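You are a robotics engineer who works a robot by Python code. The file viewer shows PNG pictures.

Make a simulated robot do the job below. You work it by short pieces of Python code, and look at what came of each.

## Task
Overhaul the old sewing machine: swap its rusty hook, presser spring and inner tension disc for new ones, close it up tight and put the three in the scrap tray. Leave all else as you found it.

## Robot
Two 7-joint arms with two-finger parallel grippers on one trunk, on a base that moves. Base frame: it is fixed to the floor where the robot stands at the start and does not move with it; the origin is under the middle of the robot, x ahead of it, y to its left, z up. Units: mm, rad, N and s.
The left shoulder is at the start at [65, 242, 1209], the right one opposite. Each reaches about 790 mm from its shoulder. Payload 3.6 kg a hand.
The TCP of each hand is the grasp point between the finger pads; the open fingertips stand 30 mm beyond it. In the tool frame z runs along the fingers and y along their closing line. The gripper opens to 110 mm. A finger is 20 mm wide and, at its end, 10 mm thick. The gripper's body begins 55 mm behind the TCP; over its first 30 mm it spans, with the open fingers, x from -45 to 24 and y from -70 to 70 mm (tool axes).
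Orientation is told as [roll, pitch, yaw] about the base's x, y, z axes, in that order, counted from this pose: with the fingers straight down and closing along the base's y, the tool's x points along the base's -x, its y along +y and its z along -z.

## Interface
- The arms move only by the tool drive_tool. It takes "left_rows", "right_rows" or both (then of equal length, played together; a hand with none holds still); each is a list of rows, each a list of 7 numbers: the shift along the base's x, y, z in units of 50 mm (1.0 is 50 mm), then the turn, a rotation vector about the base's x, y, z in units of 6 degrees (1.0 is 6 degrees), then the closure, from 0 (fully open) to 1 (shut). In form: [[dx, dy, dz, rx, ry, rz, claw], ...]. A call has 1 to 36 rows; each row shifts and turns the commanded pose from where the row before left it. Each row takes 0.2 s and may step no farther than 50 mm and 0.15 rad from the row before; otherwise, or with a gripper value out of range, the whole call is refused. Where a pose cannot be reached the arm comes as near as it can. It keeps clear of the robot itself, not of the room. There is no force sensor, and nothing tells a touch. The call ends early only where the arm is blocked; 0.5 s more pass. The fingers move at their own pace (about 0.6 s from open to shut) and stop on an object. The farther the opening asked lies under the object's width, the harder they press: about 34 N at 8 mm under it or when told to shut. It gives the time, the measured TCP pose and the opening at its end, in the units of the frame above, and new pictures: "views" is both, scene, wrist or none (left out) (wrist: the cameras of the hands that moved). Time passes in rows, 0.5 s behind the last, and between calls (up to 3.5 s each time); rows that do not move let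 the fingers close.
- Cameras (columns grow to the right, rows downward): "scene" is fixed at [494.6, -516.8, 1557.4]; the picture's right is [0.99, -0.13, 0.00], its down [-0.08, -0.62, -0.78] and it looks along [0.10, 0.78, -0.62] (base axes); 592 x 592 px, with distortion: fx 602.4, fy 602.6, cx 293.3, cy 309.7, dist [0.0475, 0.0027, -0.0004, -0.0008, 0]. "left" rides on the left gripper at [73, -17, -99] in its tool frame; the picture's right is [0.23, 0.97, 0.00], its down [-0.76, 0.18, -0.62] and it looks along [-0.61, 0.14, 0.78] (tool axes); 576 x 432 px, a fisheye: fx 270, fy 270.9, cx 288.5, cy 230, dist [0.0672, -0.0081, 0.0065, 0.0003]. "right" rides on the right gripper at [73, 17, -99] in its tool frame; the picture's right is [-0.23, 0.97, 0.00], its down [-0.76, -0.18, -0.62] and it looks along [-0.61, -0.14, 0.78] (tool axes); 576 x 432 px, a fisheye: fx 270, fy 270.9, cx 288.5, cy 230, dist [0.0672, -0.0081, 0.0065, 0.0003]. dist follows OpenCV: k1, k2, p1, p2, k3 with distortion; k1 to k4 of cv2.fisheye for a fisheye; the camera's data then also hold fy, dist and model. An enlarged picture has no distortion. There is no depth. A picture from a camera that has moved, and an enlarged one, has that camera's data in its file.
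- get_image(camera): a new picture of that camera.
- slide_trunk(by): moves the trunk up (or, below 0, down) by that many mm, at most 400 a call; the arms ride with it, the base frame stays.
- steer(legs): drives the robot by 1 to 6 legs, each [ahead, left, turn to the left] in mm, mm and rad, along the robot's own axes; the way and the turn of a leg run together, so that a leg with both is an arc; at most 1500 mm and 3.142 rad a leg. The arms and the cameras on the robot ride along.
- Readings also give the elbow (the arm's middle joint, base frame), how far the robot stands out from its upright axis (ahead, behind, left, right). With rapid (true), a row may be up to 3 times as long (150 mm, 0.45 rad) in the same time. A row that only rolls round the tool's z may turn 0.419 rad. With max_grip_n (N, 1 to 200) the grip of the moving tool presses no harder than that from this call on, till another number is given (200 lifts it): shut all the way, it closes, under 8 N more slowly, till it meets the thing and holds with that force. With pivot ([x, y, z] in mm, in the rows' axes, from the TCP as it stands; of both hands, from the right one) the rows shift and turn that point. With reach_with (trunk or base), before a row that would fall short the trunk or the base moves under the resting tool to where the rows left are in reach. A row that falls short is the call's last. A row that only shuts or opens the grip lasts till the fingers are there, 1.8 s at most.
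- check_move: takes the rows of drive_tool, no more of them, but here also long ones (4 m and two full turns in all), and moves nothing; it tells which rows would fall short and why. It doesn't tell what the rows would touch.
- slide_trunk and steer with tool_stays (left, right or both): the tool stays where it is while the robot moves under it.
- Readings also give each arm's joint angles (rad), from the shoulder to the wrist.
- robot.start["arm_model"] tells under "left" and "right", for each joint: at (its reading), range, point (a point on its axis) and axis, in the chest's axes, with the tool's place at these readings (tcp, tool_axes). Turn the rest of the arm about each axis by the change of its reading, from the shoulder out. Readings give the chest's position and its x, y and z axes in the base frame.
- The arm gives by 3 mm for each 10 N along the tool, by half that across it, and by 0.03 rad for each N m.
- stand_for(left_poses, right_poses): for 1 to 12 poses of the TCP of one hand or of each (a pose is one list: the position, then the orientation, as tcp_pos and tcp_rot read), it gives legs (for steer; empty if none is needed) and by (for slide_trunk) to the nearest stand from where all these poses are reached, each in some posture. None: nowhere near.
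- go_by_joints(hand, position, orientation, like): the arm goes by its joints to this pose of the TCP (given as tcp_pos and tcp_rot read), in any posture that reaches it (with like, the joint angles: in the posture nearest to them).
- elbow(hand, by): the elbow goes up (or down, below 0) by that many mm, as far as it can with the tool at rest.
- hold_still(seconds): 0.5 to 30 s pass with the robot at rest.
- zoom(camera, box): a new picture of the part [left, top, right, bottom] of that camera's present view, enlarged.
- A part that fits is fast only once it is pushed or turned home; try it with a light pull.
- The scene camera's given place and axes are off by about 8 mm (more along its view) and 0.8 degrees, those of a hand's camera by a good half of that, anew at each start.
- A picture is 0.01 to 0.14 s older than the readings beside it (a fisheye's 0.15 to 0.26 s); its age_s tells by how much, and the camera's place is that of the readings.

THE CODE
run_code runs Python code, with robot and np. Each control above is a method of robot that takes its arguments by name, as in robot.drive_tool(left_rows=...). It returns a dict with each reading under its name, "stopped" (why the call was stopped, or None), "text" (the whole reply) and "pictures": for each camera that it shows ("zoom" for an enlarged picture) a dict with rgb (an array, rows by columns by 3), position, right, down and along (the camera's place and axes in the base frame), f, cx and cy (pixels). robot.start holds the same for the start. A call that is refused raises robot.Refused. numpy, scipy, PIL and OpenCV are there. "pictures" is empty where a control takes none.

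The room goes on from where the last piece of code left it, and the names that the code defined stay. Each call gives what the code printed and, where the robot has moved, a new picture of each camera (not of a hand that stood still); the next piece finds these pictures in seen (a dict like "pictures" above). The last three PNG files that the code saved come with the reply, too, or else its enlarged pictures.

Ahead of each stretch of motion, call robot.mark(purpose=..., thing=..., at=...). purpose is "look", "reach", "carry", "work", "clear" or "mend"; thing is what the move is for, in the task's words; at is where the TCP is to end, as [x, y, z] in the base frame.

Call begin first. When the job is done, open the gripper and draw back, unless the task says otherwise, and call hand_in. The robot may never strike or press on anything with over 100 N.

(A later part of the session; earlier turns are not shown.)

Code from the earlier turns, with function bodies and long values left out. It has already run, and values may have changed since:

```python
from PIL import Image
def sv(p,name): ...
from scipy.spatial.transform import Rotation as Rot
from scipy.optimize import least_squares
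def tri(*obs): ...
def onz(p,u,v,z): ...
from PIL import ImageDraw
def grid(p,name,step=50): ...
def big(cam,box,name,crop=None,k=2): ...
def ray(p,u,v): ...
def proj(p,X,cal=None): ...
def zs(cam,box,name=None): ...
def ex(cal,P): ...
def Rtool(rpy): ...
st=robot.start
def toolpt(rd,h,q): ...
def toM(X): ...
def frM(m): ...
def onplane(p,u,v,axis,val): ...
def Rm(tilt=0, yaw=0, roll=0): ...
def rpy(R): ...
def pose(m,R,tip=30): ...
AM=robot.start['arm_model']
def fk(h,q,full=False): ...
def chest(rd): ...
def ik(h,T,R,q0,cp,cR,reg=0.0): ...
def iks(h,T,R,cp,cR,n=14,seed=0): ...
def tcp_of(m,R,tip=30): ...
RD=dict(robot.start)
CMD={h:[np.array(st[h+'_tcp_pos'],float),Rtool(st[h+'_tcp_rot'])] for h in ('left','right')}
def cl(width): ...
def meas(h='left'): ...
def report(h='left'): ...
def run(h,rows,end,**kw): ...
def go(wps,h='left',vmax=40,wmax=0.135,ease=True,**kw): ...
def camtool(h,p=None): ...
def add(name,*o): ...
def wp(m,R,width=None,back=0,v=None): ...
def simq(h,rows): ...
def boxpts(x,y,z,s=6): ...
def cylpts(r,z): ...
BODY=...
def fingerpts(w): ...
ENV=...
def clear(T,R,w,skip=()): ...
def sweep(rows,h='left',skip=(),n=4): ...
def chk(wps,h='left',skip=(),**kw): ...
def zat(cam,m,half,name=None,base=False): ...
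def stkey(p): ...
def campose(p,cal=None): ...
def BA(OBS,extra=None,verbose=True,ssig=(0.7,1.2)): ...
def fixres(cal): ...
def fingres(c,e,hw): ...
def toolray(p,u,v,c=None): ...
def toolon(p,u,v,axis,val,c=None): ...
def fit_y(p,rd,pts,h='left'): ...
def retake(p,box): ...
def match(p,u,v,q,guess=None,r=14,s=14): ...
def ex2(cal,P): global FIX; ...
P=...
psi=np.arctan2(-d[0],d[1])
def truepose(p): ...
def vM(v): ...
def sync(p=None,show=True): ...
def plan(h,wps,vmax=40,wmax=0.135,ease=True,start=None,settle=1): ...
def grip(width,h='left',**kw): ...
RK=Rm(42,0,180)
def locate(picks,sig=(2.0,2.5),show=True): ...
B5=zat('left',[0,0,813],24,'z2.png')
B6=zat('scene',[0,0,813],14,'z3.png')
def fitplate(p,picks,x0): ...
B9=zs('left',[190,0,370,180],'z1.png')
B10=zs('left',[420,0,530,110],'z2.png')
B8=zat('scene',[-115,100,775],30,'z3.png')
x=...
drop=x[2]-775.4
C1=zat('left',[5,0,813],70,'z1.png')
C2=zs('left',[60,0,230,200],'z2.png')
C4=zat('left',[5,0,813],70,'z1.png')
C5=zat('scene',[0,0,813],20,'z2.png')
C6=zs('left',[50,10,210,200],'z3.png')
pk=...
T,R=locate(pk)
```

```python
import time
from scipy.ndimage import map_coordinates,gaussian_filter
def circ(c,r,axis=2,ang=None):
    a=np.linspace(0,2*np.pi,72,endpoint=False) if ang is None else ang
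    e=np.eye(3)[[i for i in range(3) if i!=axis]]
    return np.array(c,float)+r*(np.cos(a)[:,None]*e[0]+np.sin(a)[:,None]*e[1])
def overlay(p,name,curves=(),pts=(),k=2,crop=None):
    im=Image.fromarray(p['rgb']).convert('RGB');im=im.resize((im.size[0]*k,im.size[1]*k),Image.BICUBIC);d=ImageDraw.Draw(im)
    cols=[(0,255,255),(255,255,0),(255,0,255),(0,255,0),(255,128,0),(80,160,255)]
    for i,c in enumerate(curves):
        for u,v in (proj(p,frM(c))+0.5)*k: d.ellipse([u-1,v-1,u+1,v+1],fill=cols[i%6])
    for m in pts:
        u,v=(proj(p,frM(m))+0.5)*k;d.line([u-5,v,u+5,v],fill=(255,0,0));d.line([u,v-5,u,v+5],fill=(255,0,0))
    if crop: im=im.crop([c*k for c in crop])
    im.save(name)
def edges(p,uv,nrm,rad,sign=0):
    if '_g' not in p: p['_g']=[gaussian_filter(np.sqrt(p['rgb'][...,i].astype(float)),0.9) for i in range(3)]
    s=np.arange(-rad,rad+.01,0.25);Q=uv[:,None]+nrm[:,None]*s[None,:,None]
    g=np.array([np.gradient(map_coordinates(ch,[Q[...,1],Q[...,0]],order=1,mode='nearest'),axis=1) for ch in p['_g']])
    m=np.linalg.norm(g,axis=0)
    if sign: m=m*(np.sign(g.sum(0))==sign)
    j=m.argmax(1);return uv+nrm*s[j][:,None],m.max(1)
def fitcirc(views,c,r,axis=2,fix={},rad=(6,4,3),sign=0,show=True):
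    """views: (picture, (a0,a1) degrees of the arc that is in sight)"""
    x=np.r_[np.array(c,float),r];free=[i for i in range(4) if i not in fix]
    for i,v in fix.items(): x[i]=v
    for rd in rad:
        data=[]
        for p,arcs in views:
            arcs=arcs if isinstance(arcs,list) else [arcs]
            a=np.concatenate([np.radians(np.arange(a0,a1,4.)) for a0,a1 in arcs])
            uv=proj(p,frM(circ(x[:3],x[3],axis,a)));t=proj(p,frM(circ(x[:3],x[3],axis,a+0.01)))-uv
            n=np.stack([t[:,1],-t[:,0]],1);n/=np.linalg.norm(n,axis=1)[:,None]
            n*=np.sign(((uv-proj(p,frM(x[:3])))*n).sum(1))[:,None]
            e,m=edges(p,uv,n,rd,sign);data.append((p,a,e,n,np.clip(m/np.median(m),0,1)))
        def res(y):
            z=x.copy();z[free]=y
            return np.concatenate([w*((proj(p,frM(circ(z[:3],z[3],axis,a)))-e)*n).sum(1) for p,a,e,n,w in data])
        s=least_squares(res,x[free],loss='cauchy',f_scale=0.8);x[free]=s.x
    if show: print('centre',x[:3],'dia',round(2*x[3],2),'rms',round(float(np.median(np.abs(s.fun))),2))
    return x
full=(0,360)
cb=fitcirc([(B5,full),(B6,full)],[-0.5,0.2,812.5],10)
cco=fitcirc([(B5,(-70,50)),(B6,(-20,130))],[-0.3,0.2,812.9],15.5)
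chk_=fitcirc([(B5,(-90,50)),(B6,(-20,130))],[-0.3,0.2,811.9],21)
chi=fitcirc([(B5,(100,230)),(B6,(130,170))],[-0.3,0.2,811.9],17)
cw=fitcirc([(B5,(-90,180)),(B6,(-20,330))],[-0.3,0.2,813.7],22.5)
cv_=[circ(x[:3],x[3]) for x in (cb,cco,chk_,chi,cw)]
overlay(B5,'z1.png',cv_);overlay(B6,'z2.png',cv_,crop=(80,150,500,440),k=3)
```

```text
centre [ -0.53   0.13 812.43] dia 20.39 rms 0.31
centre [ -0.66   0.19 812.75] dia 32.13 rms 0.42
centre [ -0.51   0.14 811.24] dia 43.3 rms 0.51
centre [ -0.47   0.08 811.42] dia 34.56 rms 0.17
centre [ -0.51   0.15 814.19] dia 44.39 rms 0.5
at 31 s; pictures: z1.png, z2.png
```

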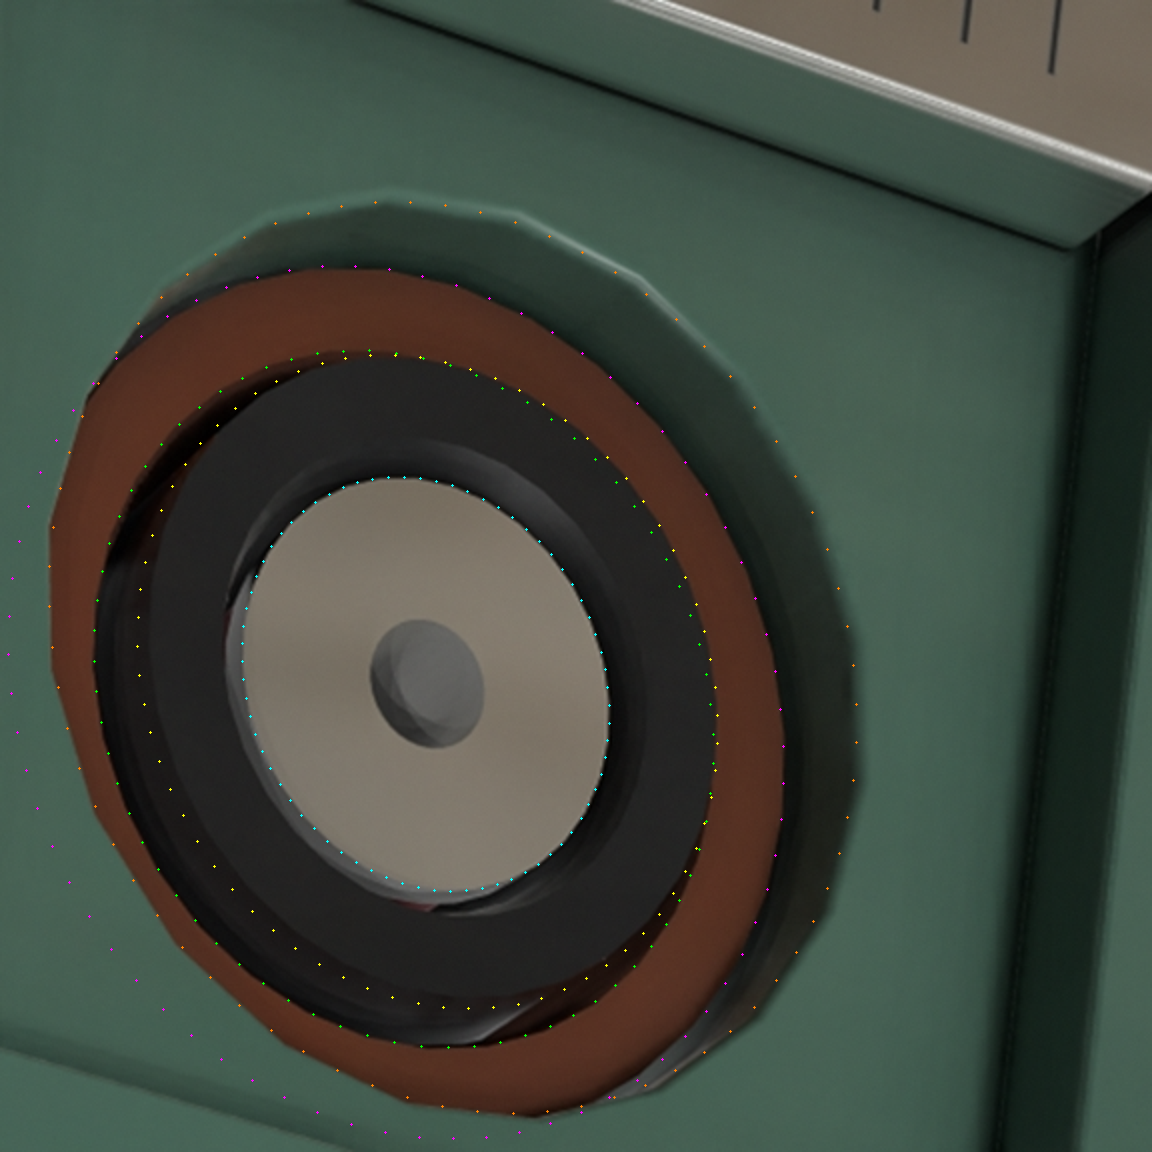

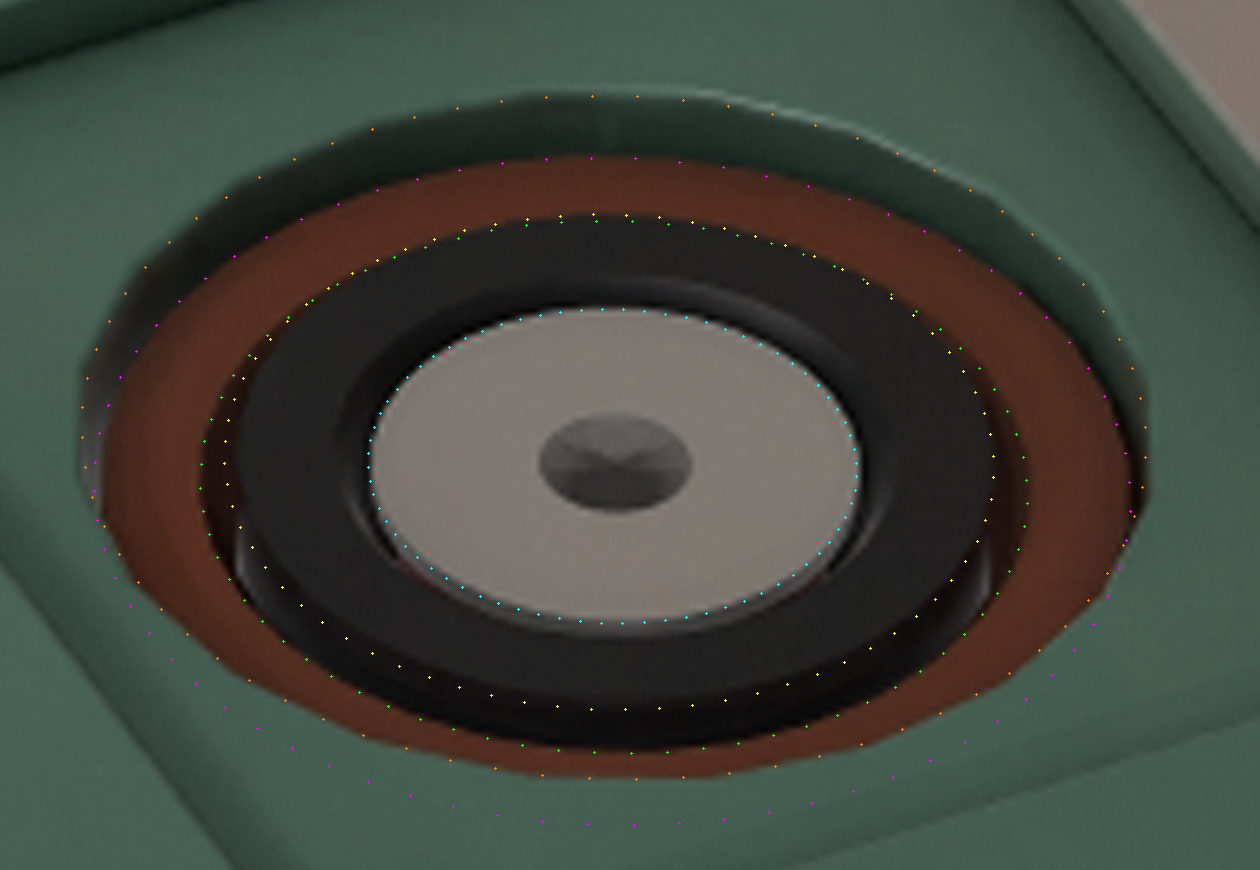

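```python
robot.mark(purpose='reach',thing='bobbin case in the hook',at=wp([6.5,0,818],RK)[0].tolist())
r=go([wp([6.3,-0.4,824],RK,33),wp([6.3,-0.4,816.5],RK,33,v=2.5)],vmax=4)
sync()
C4=zat('left',[5,0,813],70,'z1.png');C5=zat('scene',[0,0,813],20,'z2.png');C6=zs('left',[50,10,210,200],'z3.png')
for k in ('nFL','nFR','rFL'): print(k,proj(C4,P[k]))
for k in ('gear1','gear2','boltL'): print(k,proj(C6,P[k]))
```

```text
left tipM [  6.61   0.21 823.63] err M [-0.04  0.53  6.81] rot err mrad [  5.9  -14.85   3.3 ] w 32.9 q [ 0.68  1.31 -1.18  1.95  0.52 -1.03 -1.35] stopped None
cam-based tip [  8.3    0.27 822.32] minus cmd [1.65 0.57 5.5 ] rot [ -0.53 -15.84   5.46]
nFL [111.96  79.85]
nFR [518.97 170.91]
rFL [ 27.22 489.15]
gear1 [276.69 493.37]
gear2 [369.58 214.56]
boltL [506.02 470.35]
at 32 s; pictures: scene, left, z1.png, z2.png, z3.png
```

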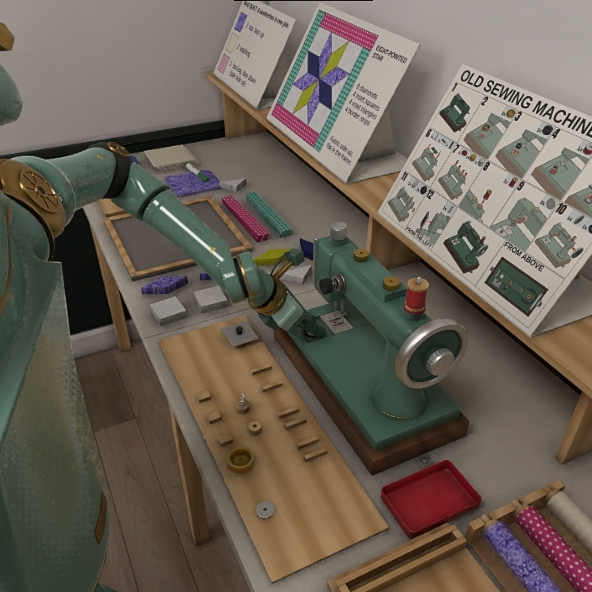

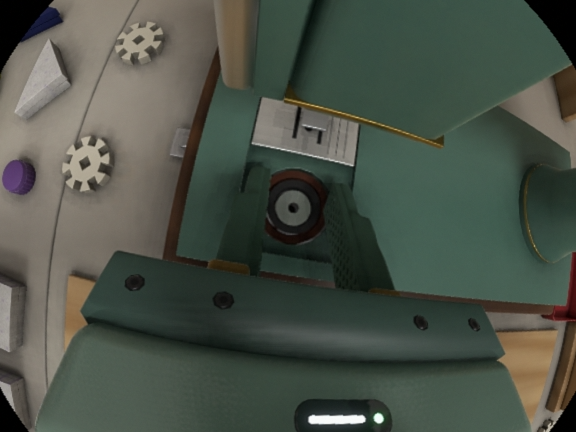

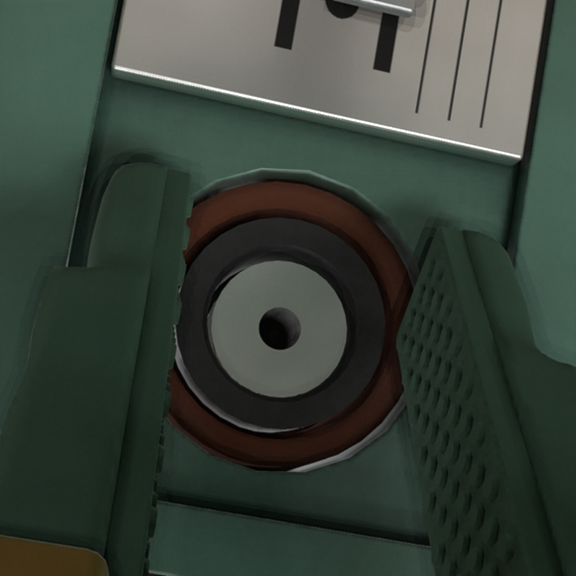

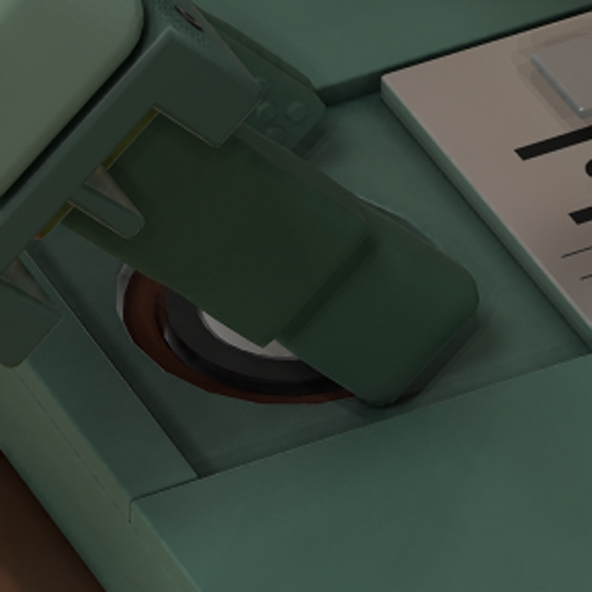

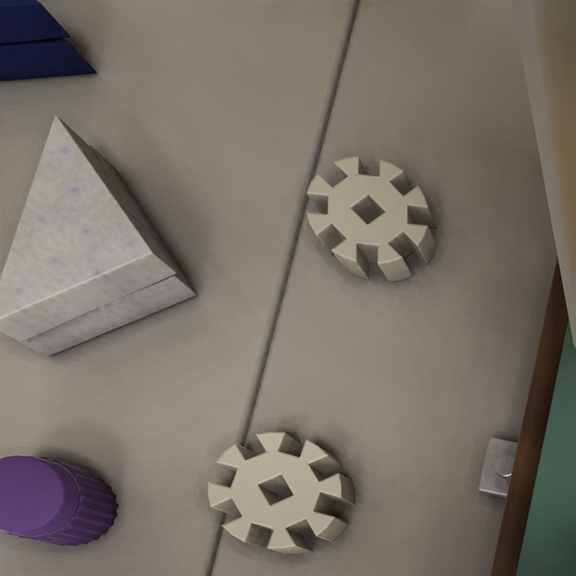

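```python
pk=[(C6,'gear1',276,490),(C6,'gear2',368,209),(C6,'boltL',505,467),(C4,'nFL',112,69),(C4,'nFR',521,158)]
T,R=locate(pk)
print('low corners',toM(T+R@np.array([-10,16.5,30])),toM(T+R@np.array([-10,-16.5,30])))
D1=zat('left',[-0.5,0,812],42)
def bright(p,name,g=0.5,k=2,crop=None):
    a=(np.clip(p['rgb']/150.,0,1)**g*255).astype(np.uint8);im=Image.fromarray(a)
    if crop: im=im.crop(crop)
    im.resize((im.size[0]*k,im.size[1]*k),Image.BICUBIC).save(name)
bright(D1,'z1.png',0.6);bright(B5,'z2.png',0.6)
r=go([wp([6.3,-0.4,824],RK)],vmax=4)
```

```text
station [-0.13  1.31  0.6  -1.28 -0.38  1.63] res [-0.5 -0.3  0.   0.6  0.5 -0.5  0.  -0.6 -0.   0.9]
cam-based tip [  6.85   0.06 821.58] minus cmd [0.22 0.39 4.78] rot [ -0.25 -14.75   3.68]
low corners [ -0.43 -16.47 814.79] [ -0.55  16.53 814.78]
left tipM [  6.79   0.   826.65] err M [0.33 0.4  2.51] rot err mrad [ 0.18 -7.31  2.61] w 32.9 q [ 0.69  1.32 -1.18  1.96  0.54 -1.04 -1.36] stopped None
at 33 s; pictures: scene, z1.png, z2.png
```

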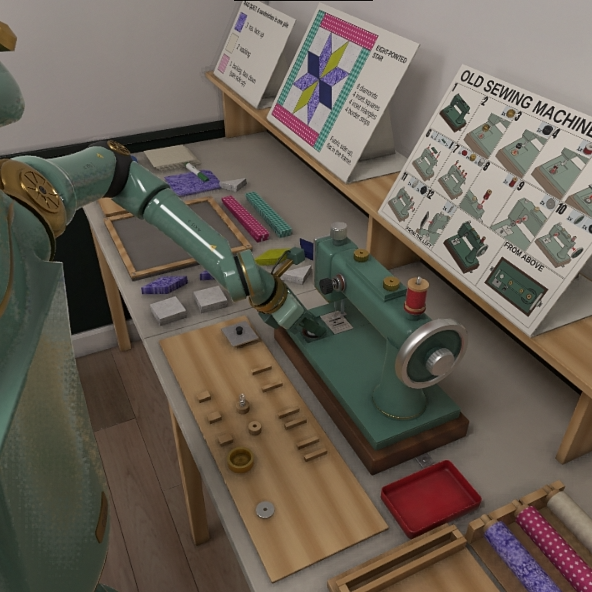

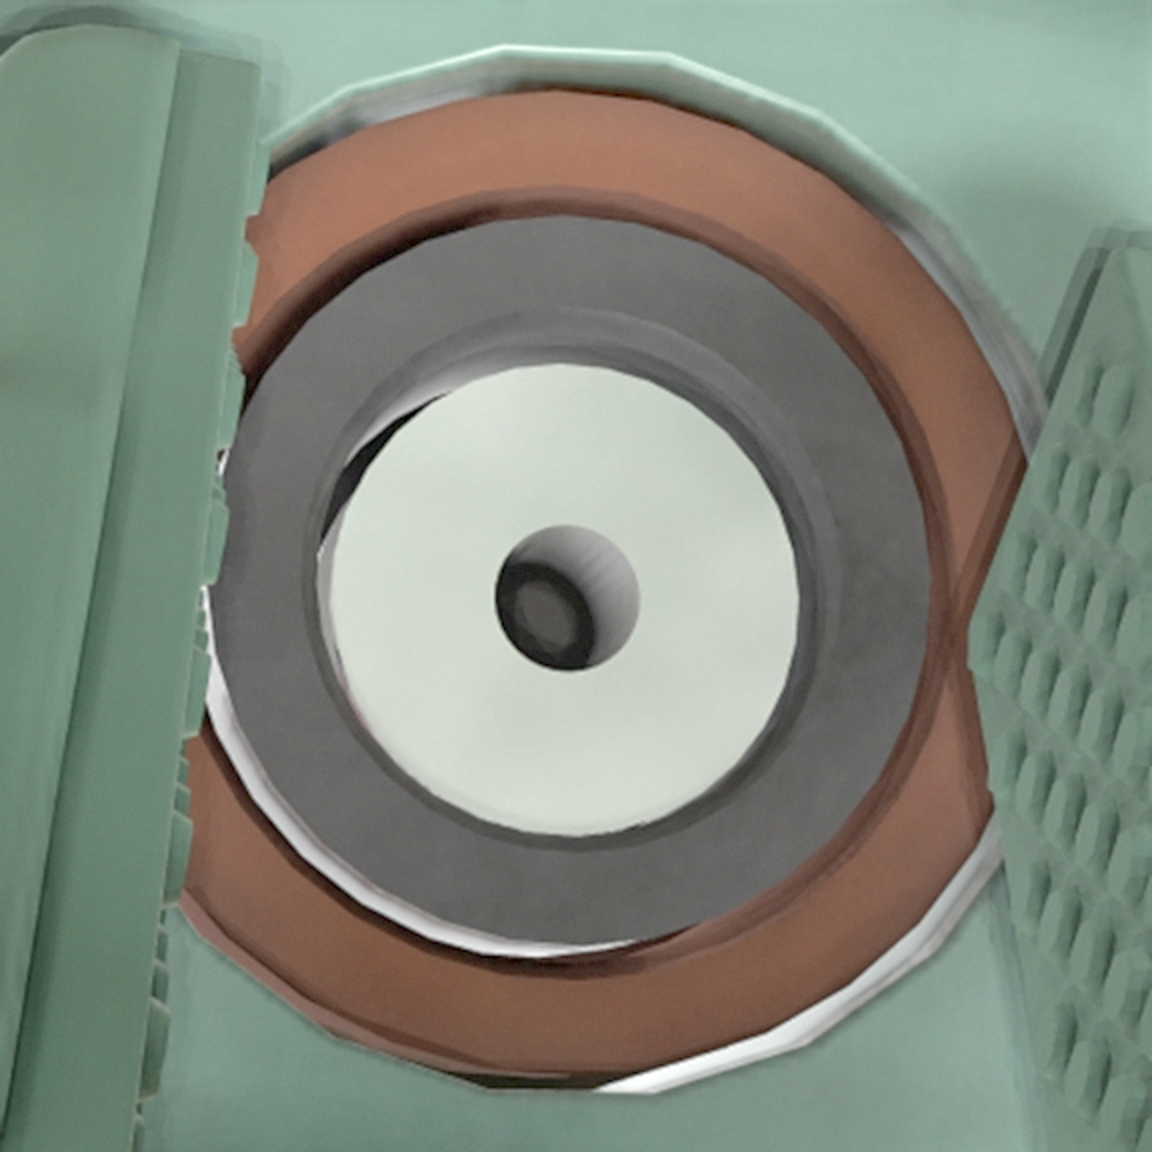

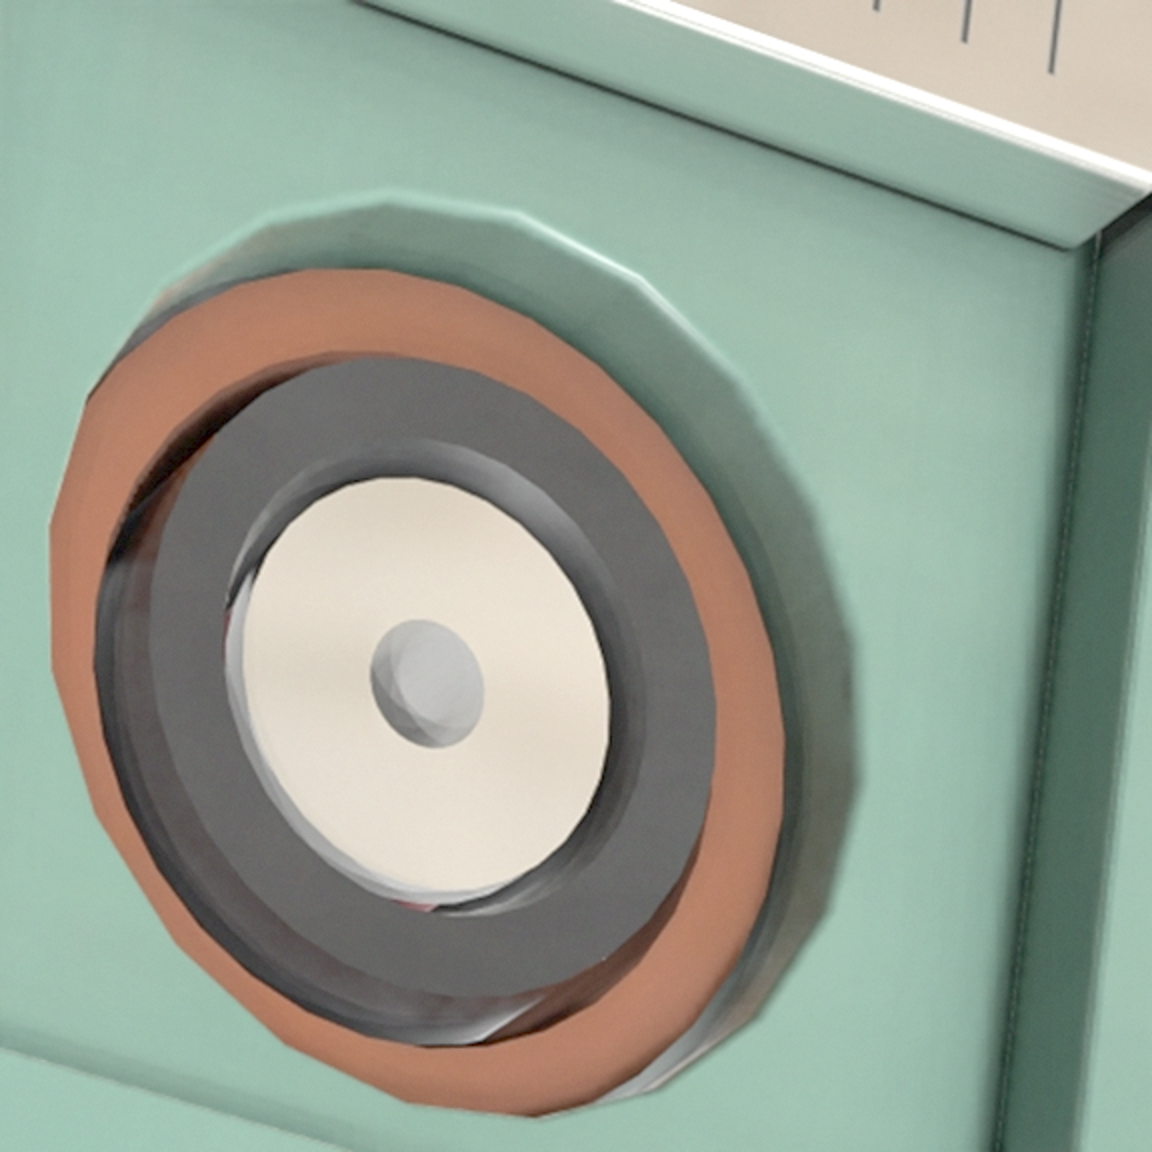

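```python
robot.mark(purpose='reach',thing='bobbin case in the hook',at=wp([6.5,-0.3,817.5],RK)[0].tolist())
r=grip(0)
r=go([wp([6.5,-0.3,817.3],RK,v=2.5)])
r=grip(4.5)
r=robot.hold_still(seconds=0.5);RD.update(r);report()
C4=zat('left',[5,0,813],70,'z1.png');C5=zat('scene',[0,0,813],20,'z2.png');C6=zs('left',[50,10,210,200],'z3.png')
for k in ('nFL','nFR','rFL'): print(k,proj(C4,P[k]))
for k in ('gear1','gear2','boltL'): print(k,proj(C6,P[k]))
```

```text
left tipM [  5.66   1.03 826.25] err M [-0.79  1.42  2.11] rot err mrad [ 0.18 -7.31  2.61] w 0.1 q [ 0.69  1.32 -1.18  1.96  0.54 -1.04 -1.36] stopped None
left tipM [  6.57   0.51 821.01] err M [-0.15  0.71  3.51] rot err mrad [ 3.26 -9.41  4.63] w 0.1 q [ 0.68  1.31 -1.18  1.95  0.53 -1.03 -1.35] stopped None
left tipM [  6.68   0.   821.17] err M [0.01 0.24 3.71] rot err mrad [ 0.52 -8.25  5.61] w 4.2 q [ 0.72  1.31 -1.23  1.94  0.52 -1.02 -1.34] stopped None
left tipM [  6.68   0.   821.27] err M [0.01 0.24 3.81] rot err mrad [ 0.52 -8.25  5.61] w 4.2 q [ 0.72  1.31 -1.23  1.94  0.52 -1.02 -1.34] stopped None
nFL [107.36  76.11]
nFR [519.37 168.62]
rFL [ 21.83 491.16]
gear1 [273.49 491.18]
gear2 [366.5  207.36]
boltL [505.65 467.87]
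at 36 s; pictures: scene, left, z1.png, z2.png, z3.png
```

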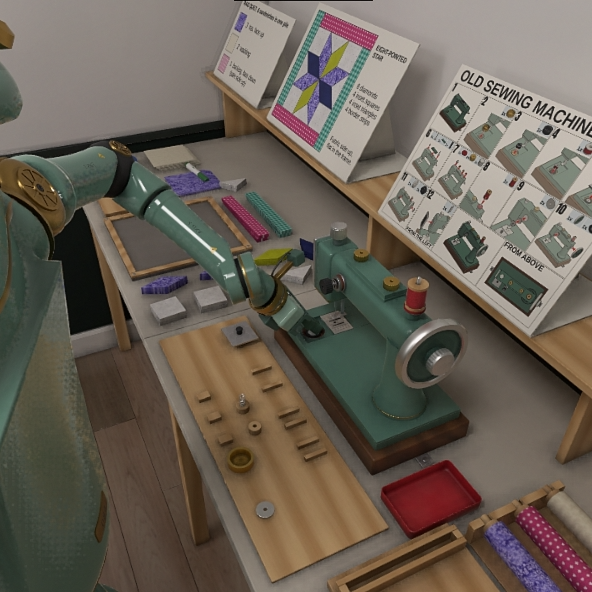

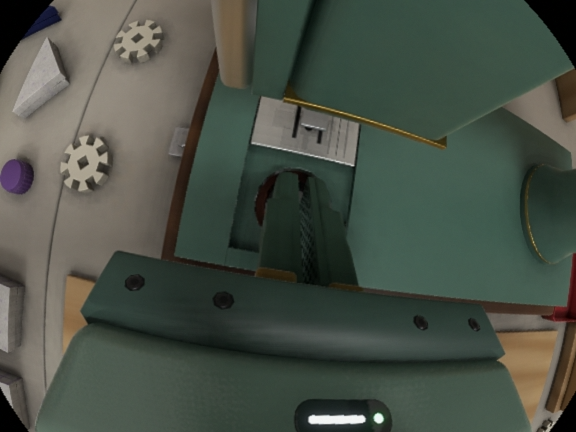

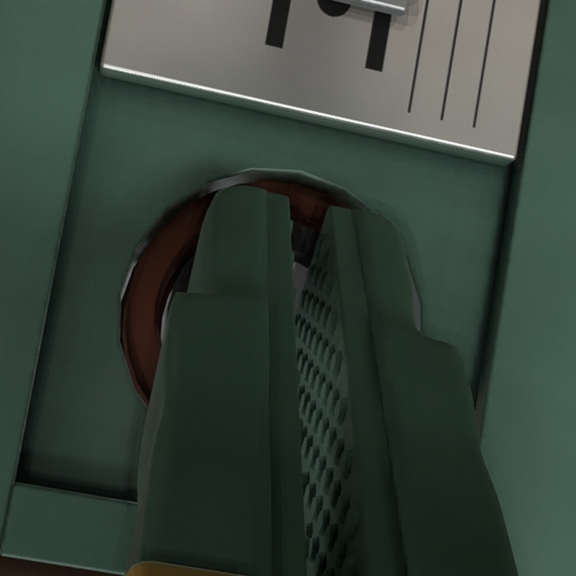

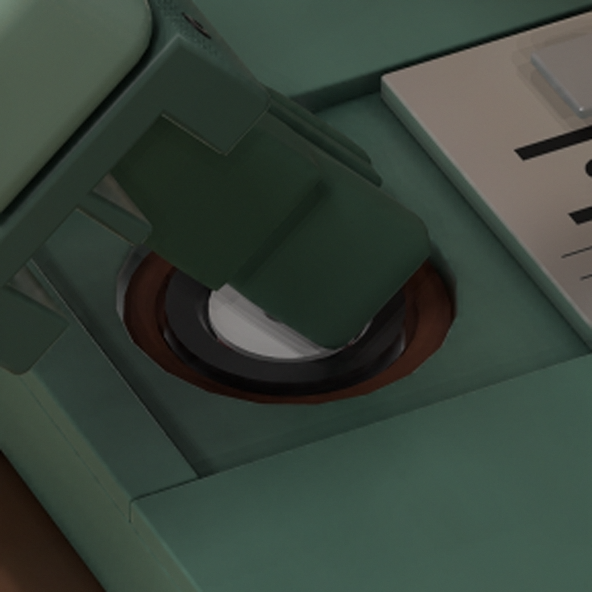

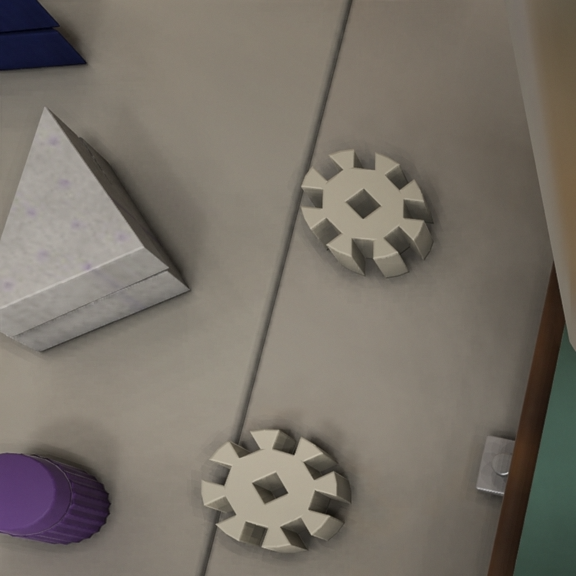

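```python
pk=[(C6,'gear1',270,488),(C6,'gear2',363,203),(C6,'boltL',503,464),(C4,'nFL',102,67),(C4,'nFR',514,159),(C4,'rFL',15,483)]
T,R=locate(pk)
print('low corners',toM(T+R@np.array([-10,12,30])),toM(T+R@np.array([-10,-12,30])))
r=grip(8)
r=robot.hold_still(seconds=0.5);RD.update(r);report()
C4=zat('left',[5,0,813],70,'z1.png');C5=zat('scene',[0,0,813],20,'z2.png');C6=zs('left',[50,10,210,200],'z3.png')
```

```text
station [ 0.71  1.08  0.41 -0.86  0.55  0.52] res [-0.  -0.2  0.1  0.   0.1  0.5 -0.6 -0.3  0.3  0.4  0.2 -0.2]
cam-based tip [  7.42  -0.29 819.87] minus cmd [ 0.73 -0.03  2.39] rot [-2.35 -8.71  4.51]
low corners [  0.1  -12.34 813.14] [ -0.    11.66 813.08]
left tipM [  6.74   0.06 821.21] err M [0.13 0.3  3.81] rot err mrad [ 0.92 -4.93  3.96] w 7.5 q [ 0.73  1.31 -1.23  1.94  0.53 -1.03 -1.34] stopped None
left tipM [  6.74   0.06 821.21] err M [0.13 0.3  3.81] rot err mrad [ 0.92 -4.93  3.96] w 7.5 q [ 0.73  1.31 -1.23  1.94  0.53 -1.02 -1.34] stopped None
at 37 s; pictures: scene, left, z1.png, z2.png, z3.png
```

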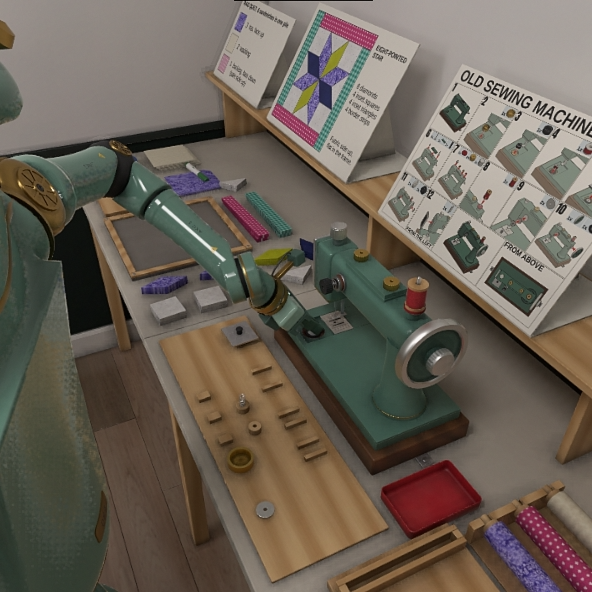

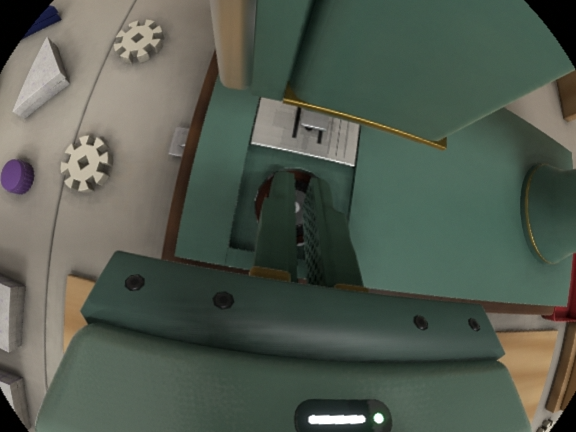

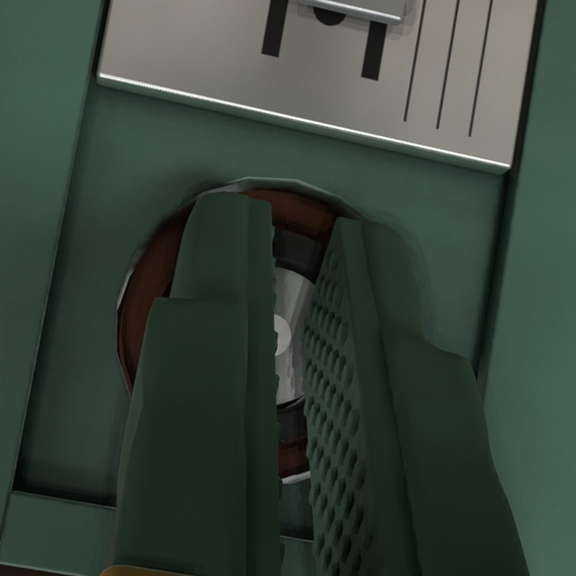

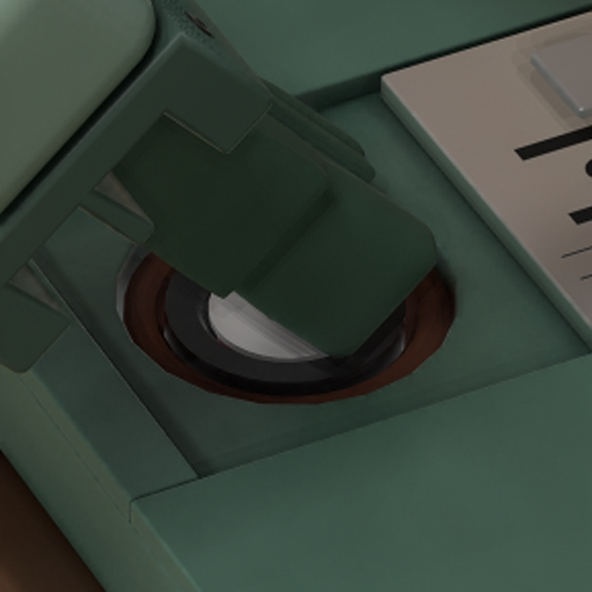

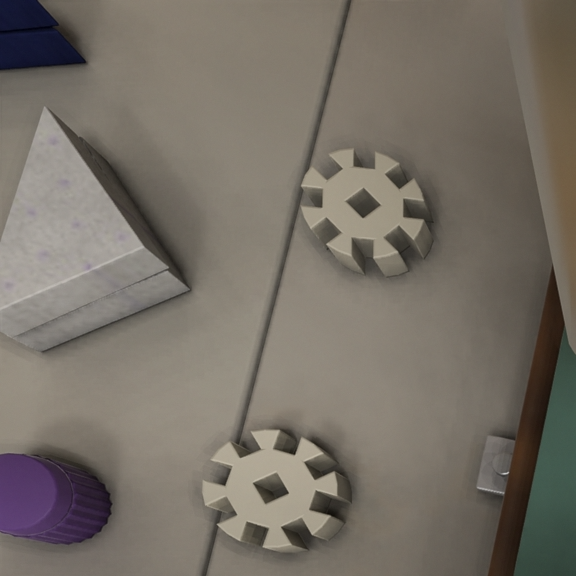

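```python
CEN=np.array([-0.5,0.15,0.]);PHI=75.;AL=24.
nv=np.array([np.cos(np.radians(PHI)),np.sin(np.radians(PHI)),0]);tv=np.array([-nv[1],nv[0],0])
RPL=Rm(90-AL,PHI-180,180);RPR=Rm(90-AL,PHI,180)
QL=np.array([-10,-57.7,30.]);QR=np.array([-10,57.7,30.])
def pinch(h,rad,z,shift=np.zeros(3)):
    s,R,Q=(1,RPL,QL) if h=='left' else (-1,RPR,QR)
    return frM(CEN+s*nv*rad+[0,0,z]+shift)-R@Q,R
for h in ('left','right'):
    T,R=pinch(h,16.3,811.6);print(h,'tcp',toM(T),'wrist',toM(T-190*R[:,2]),'x',vM(R[:,0]),'y',vM(R[:,1]))
def standchest(uc,wc,hd):
    a=psi+np.radians(hd);Rz=Rot.from_euler('z',a).as_matrix()
    return frM([uc,wc,0])+Rz@np.array([46.4,0,1209.7]),Rz@np.array(st['chest axes']).T
print('now',toM(np.array([*RD['robot x, y, heading'][:2],0])))
for stand in ((-560,-60,-5),(-560,-20,0),(-560,-100,-10)):
    c_,R_=standchest(*stand);print(stand)
    for h in ('left','right'):
        T,R=pinch(h,16.3,811.6);sh=c_+R_@np.array(AM[h]['point'][1]);print(' ',h,round(np.linalg.norm(T-190*R[:,2]-sh)))
        for mg,q,el in iks(h,T,R,c_,R_,10)[:3]: print('    ',round(mg,2),q,toM(el).round())
```

```text
left tcp [-45.97  53.37 832.94] wrist [ -1.05 221.03 910.22] x [-0.11 -0.39  0.91] y [-0.97  0.26  0.  ]
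right tcp [-66.49 -23.2  832.94] wrist [-111.42 -190.86  910.22] x [0.11 0.39 0.91] y [ 0.97 -0.26  0.  ]
now [-590.46 -261.27    0.  ]
(-560, -60, -5)
  left 560
     0.71 [ 0.8   0.49 -0.77  0.95 -1.68  1.7  -2.29] [-269.  288.  999.]
     0.71 [ 0.89  0.56 -1.01  0.95 -1.43  1.59 -2.29] [-258.  300. 1017.]
     0.12 [ 1.27 -0.28  1.88  0.95  0.25 -2.62  1.64] [-204.   92. 1071.]
  right 515
     0.72 [ 0.98  0.32 -1.45  1.29 -1.18  0.43 -1.38] [-291. -396. 1008.]
     0.7 [ 0.87  0.29 -1.28  1.29  1.99 -0.55  2.1 ] [-307. -389.  988.]
     0.65 [ 0.75  0.24 -1.06  1.29 -1.69  0.71 -1.31] [-329. -374.  965.]
(-560, -20, 0)
  left 576
     0.69 [ 1.04  0.36 -1.26  0.8  -1.27  1.51 -2.31] [-250.  307. 1030.]
     0.68 [ 0.9   0.28 -0.81  0.8  -1.76  1.71 -2.3 ] [-267.  288. 1002.]
     0.63 [ 1.16  0.38 -1.59  0.8  -0.91  1.41 -2.37] [-236.  310. 1054.]
  right 490
     0.94 [ 0.95  0.54 -1.43  1.44 -1.06  0.39 -1.45] [-284. -397. 1018.]
     0.86 [ 0.79  0.5  -1.18  1.44  2.   -0.55  2.1 ] [-309. -388.  989.]
     0.84 [ 0.66  0.44 -0.96  1.44 -1.66  0.71 -1.32] [-331. -372.  964.]
(-560, -100, -10)
  left 549
     0.67 [ 0.67  0.66 -0.63  1.04 -1.67  1.76 -2.34] [-272.  274.  999.]
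     0.66 [ 0.79  0.75 -0.95  1.04 -1.35  1.6  -2.35] [-257.  290. 1026.]
     0.63 [ 0.6   0.55 -0.37  1.04 -1.97  1.93 -2.38] [-281.  253.  978.]
  right 543
     0.49 [ 1.02  0.08 -1.52  1.09 -1.09  0.45 -1.46] [-295. -390. 1013.]
     0.49 [ 1.    0.08 -1.49  1.09  2.23 -0.47  1.94] [-298. -389. 1009.]
     0.48 [ 0.98  0.08 -1.44  1.09  2.16 -0.49  1.98] [-302. -387. 1004.]
at 37 s; pictures: none, as the robot has not moved
```

```python
robot.mark(purpose='clear',thing='bobbin case in the hook',at=wp([-45,0,868],RK)[0].tolist())
r=go([wp([6.5,-0.3,826],RK,v=8),wp([-45,0,868],RK)],vmax=25)
E1=zat('left',[-0.5,0,812],36);bright(E1,'z1.png',0.6)
E2=zat('scene',[0,0,813],14,'z2.png')
x_,y_,hd_=RD['robot x, y, heading']
goal=frM([-560,-100,0])[:2];dh=psi+np.radians(-10)-hd_
dv=goal-[x_,y_];print(dv,dh)
# the leg is an arc: turn the chord back by half the turn
a_=-(hd_+dh/2);leg=np.array([[np.cos(a_),-np.sin(a_)],[np.sin(a_),np.cos(a_)]])@dv;print(leg)
```

```text
left tipM [-44.99   1.65 869.67] err M [-0.06  1.58  1.61] rot err mrad [ 0.27 -3.04  3.96] w 8.2 q [ 0.7   1.49 -1.21  2.23  0.57 -1.16 -1.22] stopped None
[-23.6  162.32] 0.1524328271708725
[-10.52 163.69]
at 39 s; pictures: scene, left, z1.png, z2.png
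```

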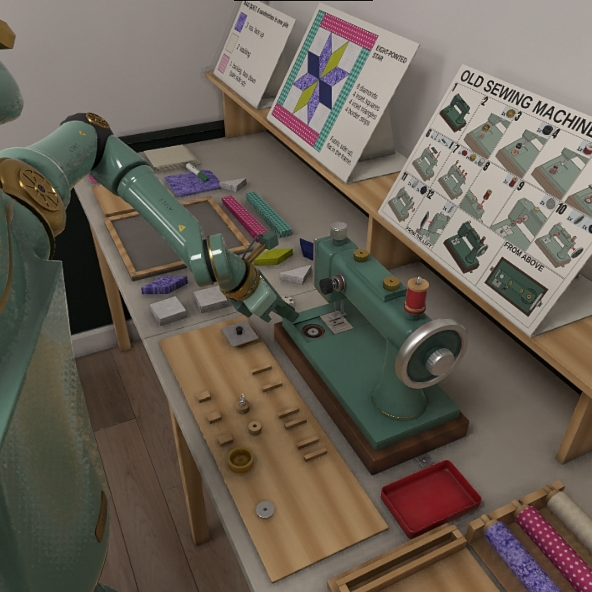

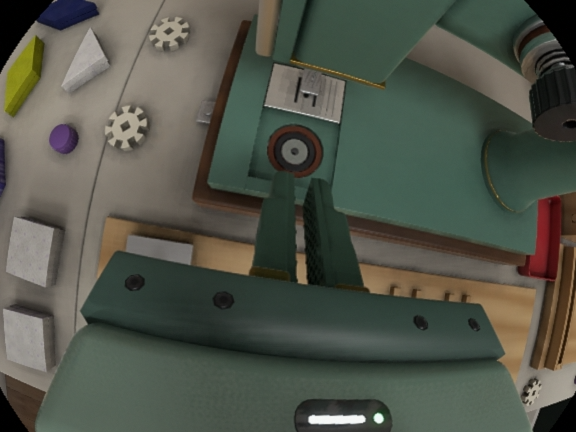

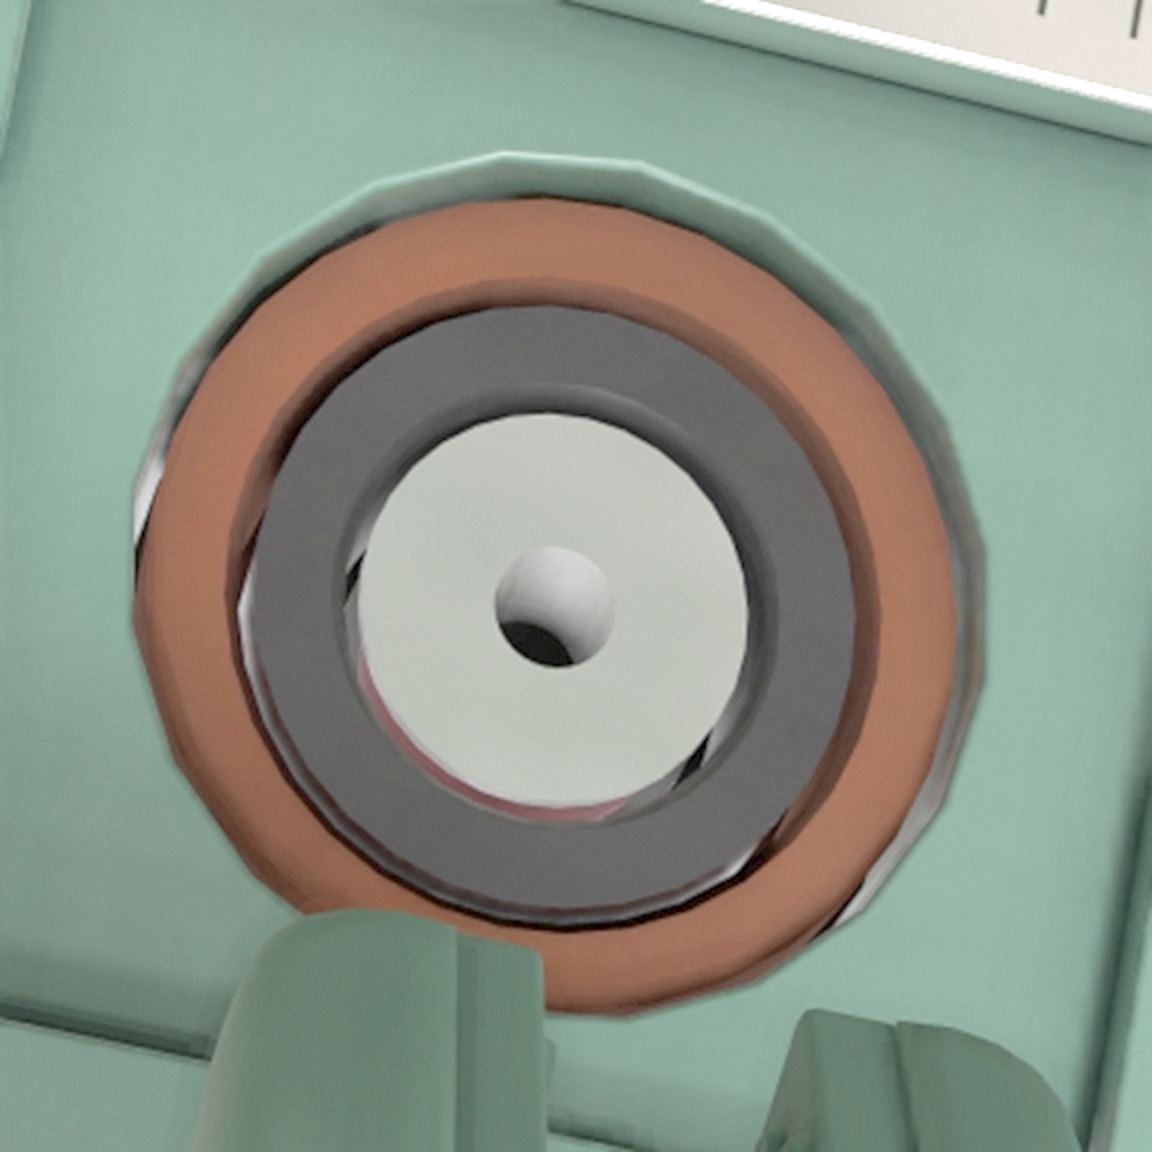

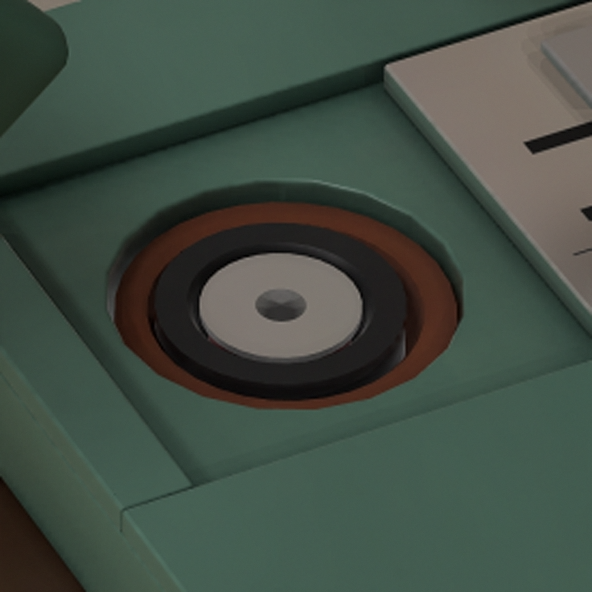

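```python
robot.mark(purpose='reach',thing='bobbin case in the hook',at=pinch('left',45,835)[0].tolist())
r=robot.steer(legs=[[float(leg[0]),float(leg[1]),float(dh)]]);RD.update(r);print(r['text'])
for h in CMD: CMD[h]=list(meas(h))
print('robot',toM(np.array([*RD['robot x, y, heading'][:2],0])),[toM(CMD[h][0]) for h in CMD])
```

```text
clock: 40.8
left_tcp_pos: [485.0, 555.1, 891.3]
left_tcp_rot: [0.002, 0.736, -2.655]
left_width: 8.2
left_joint angles: [0.702, 1.485, -1.211, 2.229, 0.569, -1.159, -1.223]
left_elbow: [159.6, 636.4, 1169.4]
right_tcp_pos: [425.4, -213.0, 802.5]
right_tcp_rot: [0.001, 0.0, 0.152]
right_width: 110.1
right_joint angles: [1.372, 1.368, -2.187, 2.334, -2.688, 1.18, -2.234]
right_elbow: [366.3, -439.1, 1163.4]
trunk travel left (down, up): [-323.0, 440.0]
robot x, y, heading: [142.3, 74.3, 0.151]
stands out: [445.0, 321.0, 618.0, 612.0]
chest position: [185.3, 84.6, 1210.0]
chest axes: [[0.9802, 0.1511, -0.128], [-0.1524, 0.9883, -0.0007], [0.1264, 0.0202, 0.9918]]
robot [-559.77 -105.49    0.  ] [array([-79.43, 237.85, 891.3 ]), array([-385.39, -469.19,  802.5 ])]
at 41 s; pictures: scene, right, left
```

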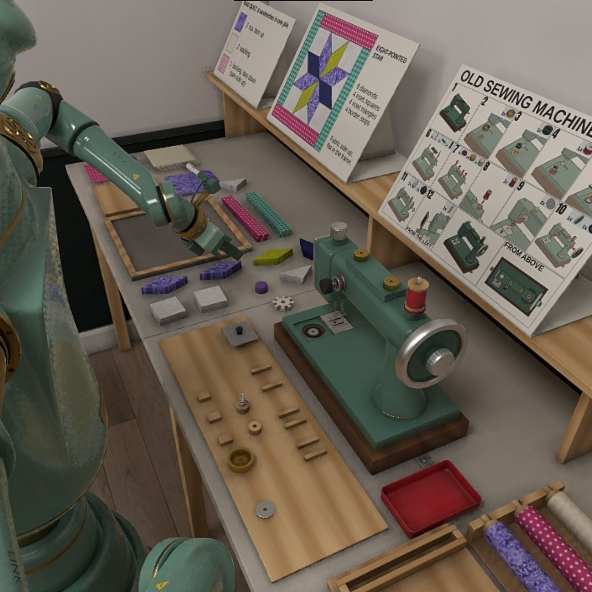

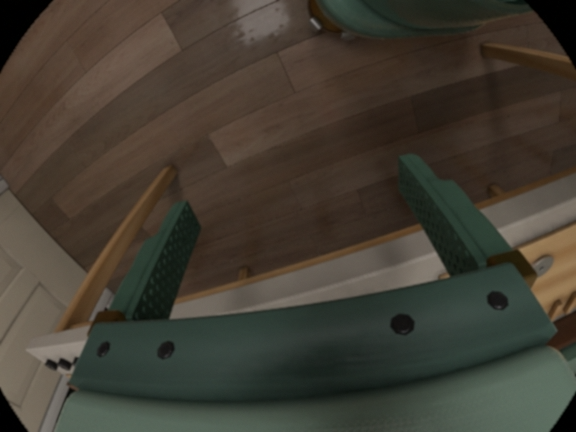

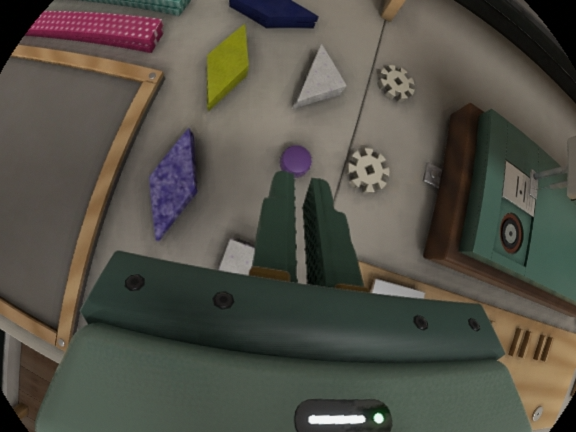

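```python
ENV['bed']=([-39,-289,760],[123,61,818.2]);ENV['plate']=([-146,68,760],[-87,133,787])
def clear(T,R,w,skip=(),h='left'):
    out=[];parts=dict(BODY);parts['fing']=fingerpts(w)
    for pn,pts in parts.items():
        if h=='right': pts=pts*[1,-1,1]
        m=toM(T+pts@R.T)
        for en,(lo,hi) in ENV.items():
            if en in skip or (pn,en) in skip: continue
            dd=np.maximum(np.array(lo)-m,m-np.array(hi));d=np.where((dd<0).all(1),dd.max(1),np.linalg.norm(np.maximum(dd,0),axis=1))
            out.append((round(float(d.min()),1),pn,en))
    return sorted(out)
def sweep(rows,h='left',skip=(),n=4):
    T,R=CMD[h];best={}
    for i,r in enumerate(rows):
        T=T+50*np.array(r[:3]);R=Rot.from_rotvec(np.radians(6)*np.array(r[3:6])).as_matrix()@R
        for d,pn,en in clear(T,R,110*(1-r[6]),skip,h)[:6]:
            if (pn,en) not in best or d<best[(pn,en)][0]: best[(pn,en)]=(d,i+1)
    print('clearance',sorted([(v[0],k,v[1]) for k,v in best.items()])[:n])
def chk(wps,h='left',skip=(),q=False,**kw):
    rows,end=plan(h,wps,**kw);t=robot.check_move(**{h+'_rows':rows})['text'];print(len(rows),'rows:',t)
    sweep(rows,h,skip)
    if q:
        for q_,e in simq(h,rows)[::3]: print('   ',q_,round(e,3))
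    return 'short' not in t
for h in ('left','right'): print(h,clear(*pinch(h,16.3,811.6),110,h=h)[:7])
wl=[(*pinch('left',60,850),0.0),(*pinch('left',30,829),0.0)]
chk(wl,'left',q=True)
wr=[(frM([-380,-440,900]),Rm(-8,-20,0),0.0),(frM([-170,-130,890]),Rm(-55,-95,0),0.0),(*pinch('right',55,845),0.0),(*pinch('right',30,829),0.0)]
chk(wr,'right',q=True)
```

```text
left [(-6.6, 'fing', 'bed'), (10.6, 'fing', 'base'), (25.8, 'fing', 'foot'), (30.8, 'fing', 'plate'), (35.6, 'body', 'bed'), (37.7, 'body', 'base'), (40.5, 'body', 'head')]
right [(-6.6, 'fing', 'bed'), (10.6, 'fing', 'base'), (15.2, 'body', 'bed'), (15.6, 'box', 'base'), (18.5, 'box', 'bed'), (20.6, 'cam', 'tension'), (32.4, 'body', 'base')]
18 rows: every row is in reach
clearance [(10.8, ('fing', 'bed'), 17), (28.0, ('fing', 'base'), 17), (29.3, ('fing', 'head'), 16), (31.9, ('fing', 'foot'), 17)]
    [ 0.7   1.49 -1.22  2.22  0.52 -1.06 -1.28] 0.0
    [ 0.68  1.53 -1.24  2.12  0.3  -0.52 -1.62] 0.0
    [ 1.55  1.46 -2.15  1.93  0.31  0.02 -2.08] 0.002
    [ 1.64  1.29 -2.29  1.68  0.01  0.54 -2.19] 0.0
    [ 1.56  1.07 -2.26  1.37 -0.18  1.04 -2.45] 0.0
    [ 1.47  0.82 -2.23  1.06 -0.35  1.45 -2.72] 0.0
20 rows: every row is in reach
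clearance [(10.8, ('fing', 'bed'), 19), (24.3, ('cam', 'tension'), 19), (26.8, ('box', 'bed'), 19), (28.0, ('fing', 'base'), 19)]
    [ 1.42  1.39 -2.17  2.38 -2.63  1.25 -2.26] 0.0
    [ 1.57  1.32 -1.99  2.47 -2.25  1.49 -2.15] 0.0
    [ 1.44  1.07 -1.81  2.27 -1.94  1.29 -1.79] 0.0
    [ 1.29  0.87 -1.65  2.09 -1.77  1.08 -1.47] 0.0
    [ 1.14  0.66 -1.53  1.91 -1.73  0.86 -1.13] 0.0
    [ 1.01  0.41 -1.41  1.62 -1.7   0.66 -0.98] 0.0
    [ 0.91  0.12 -1.28  1.19 -1.54  0.61 -1.27] 0.0
at 41 s; pictures: scene
```

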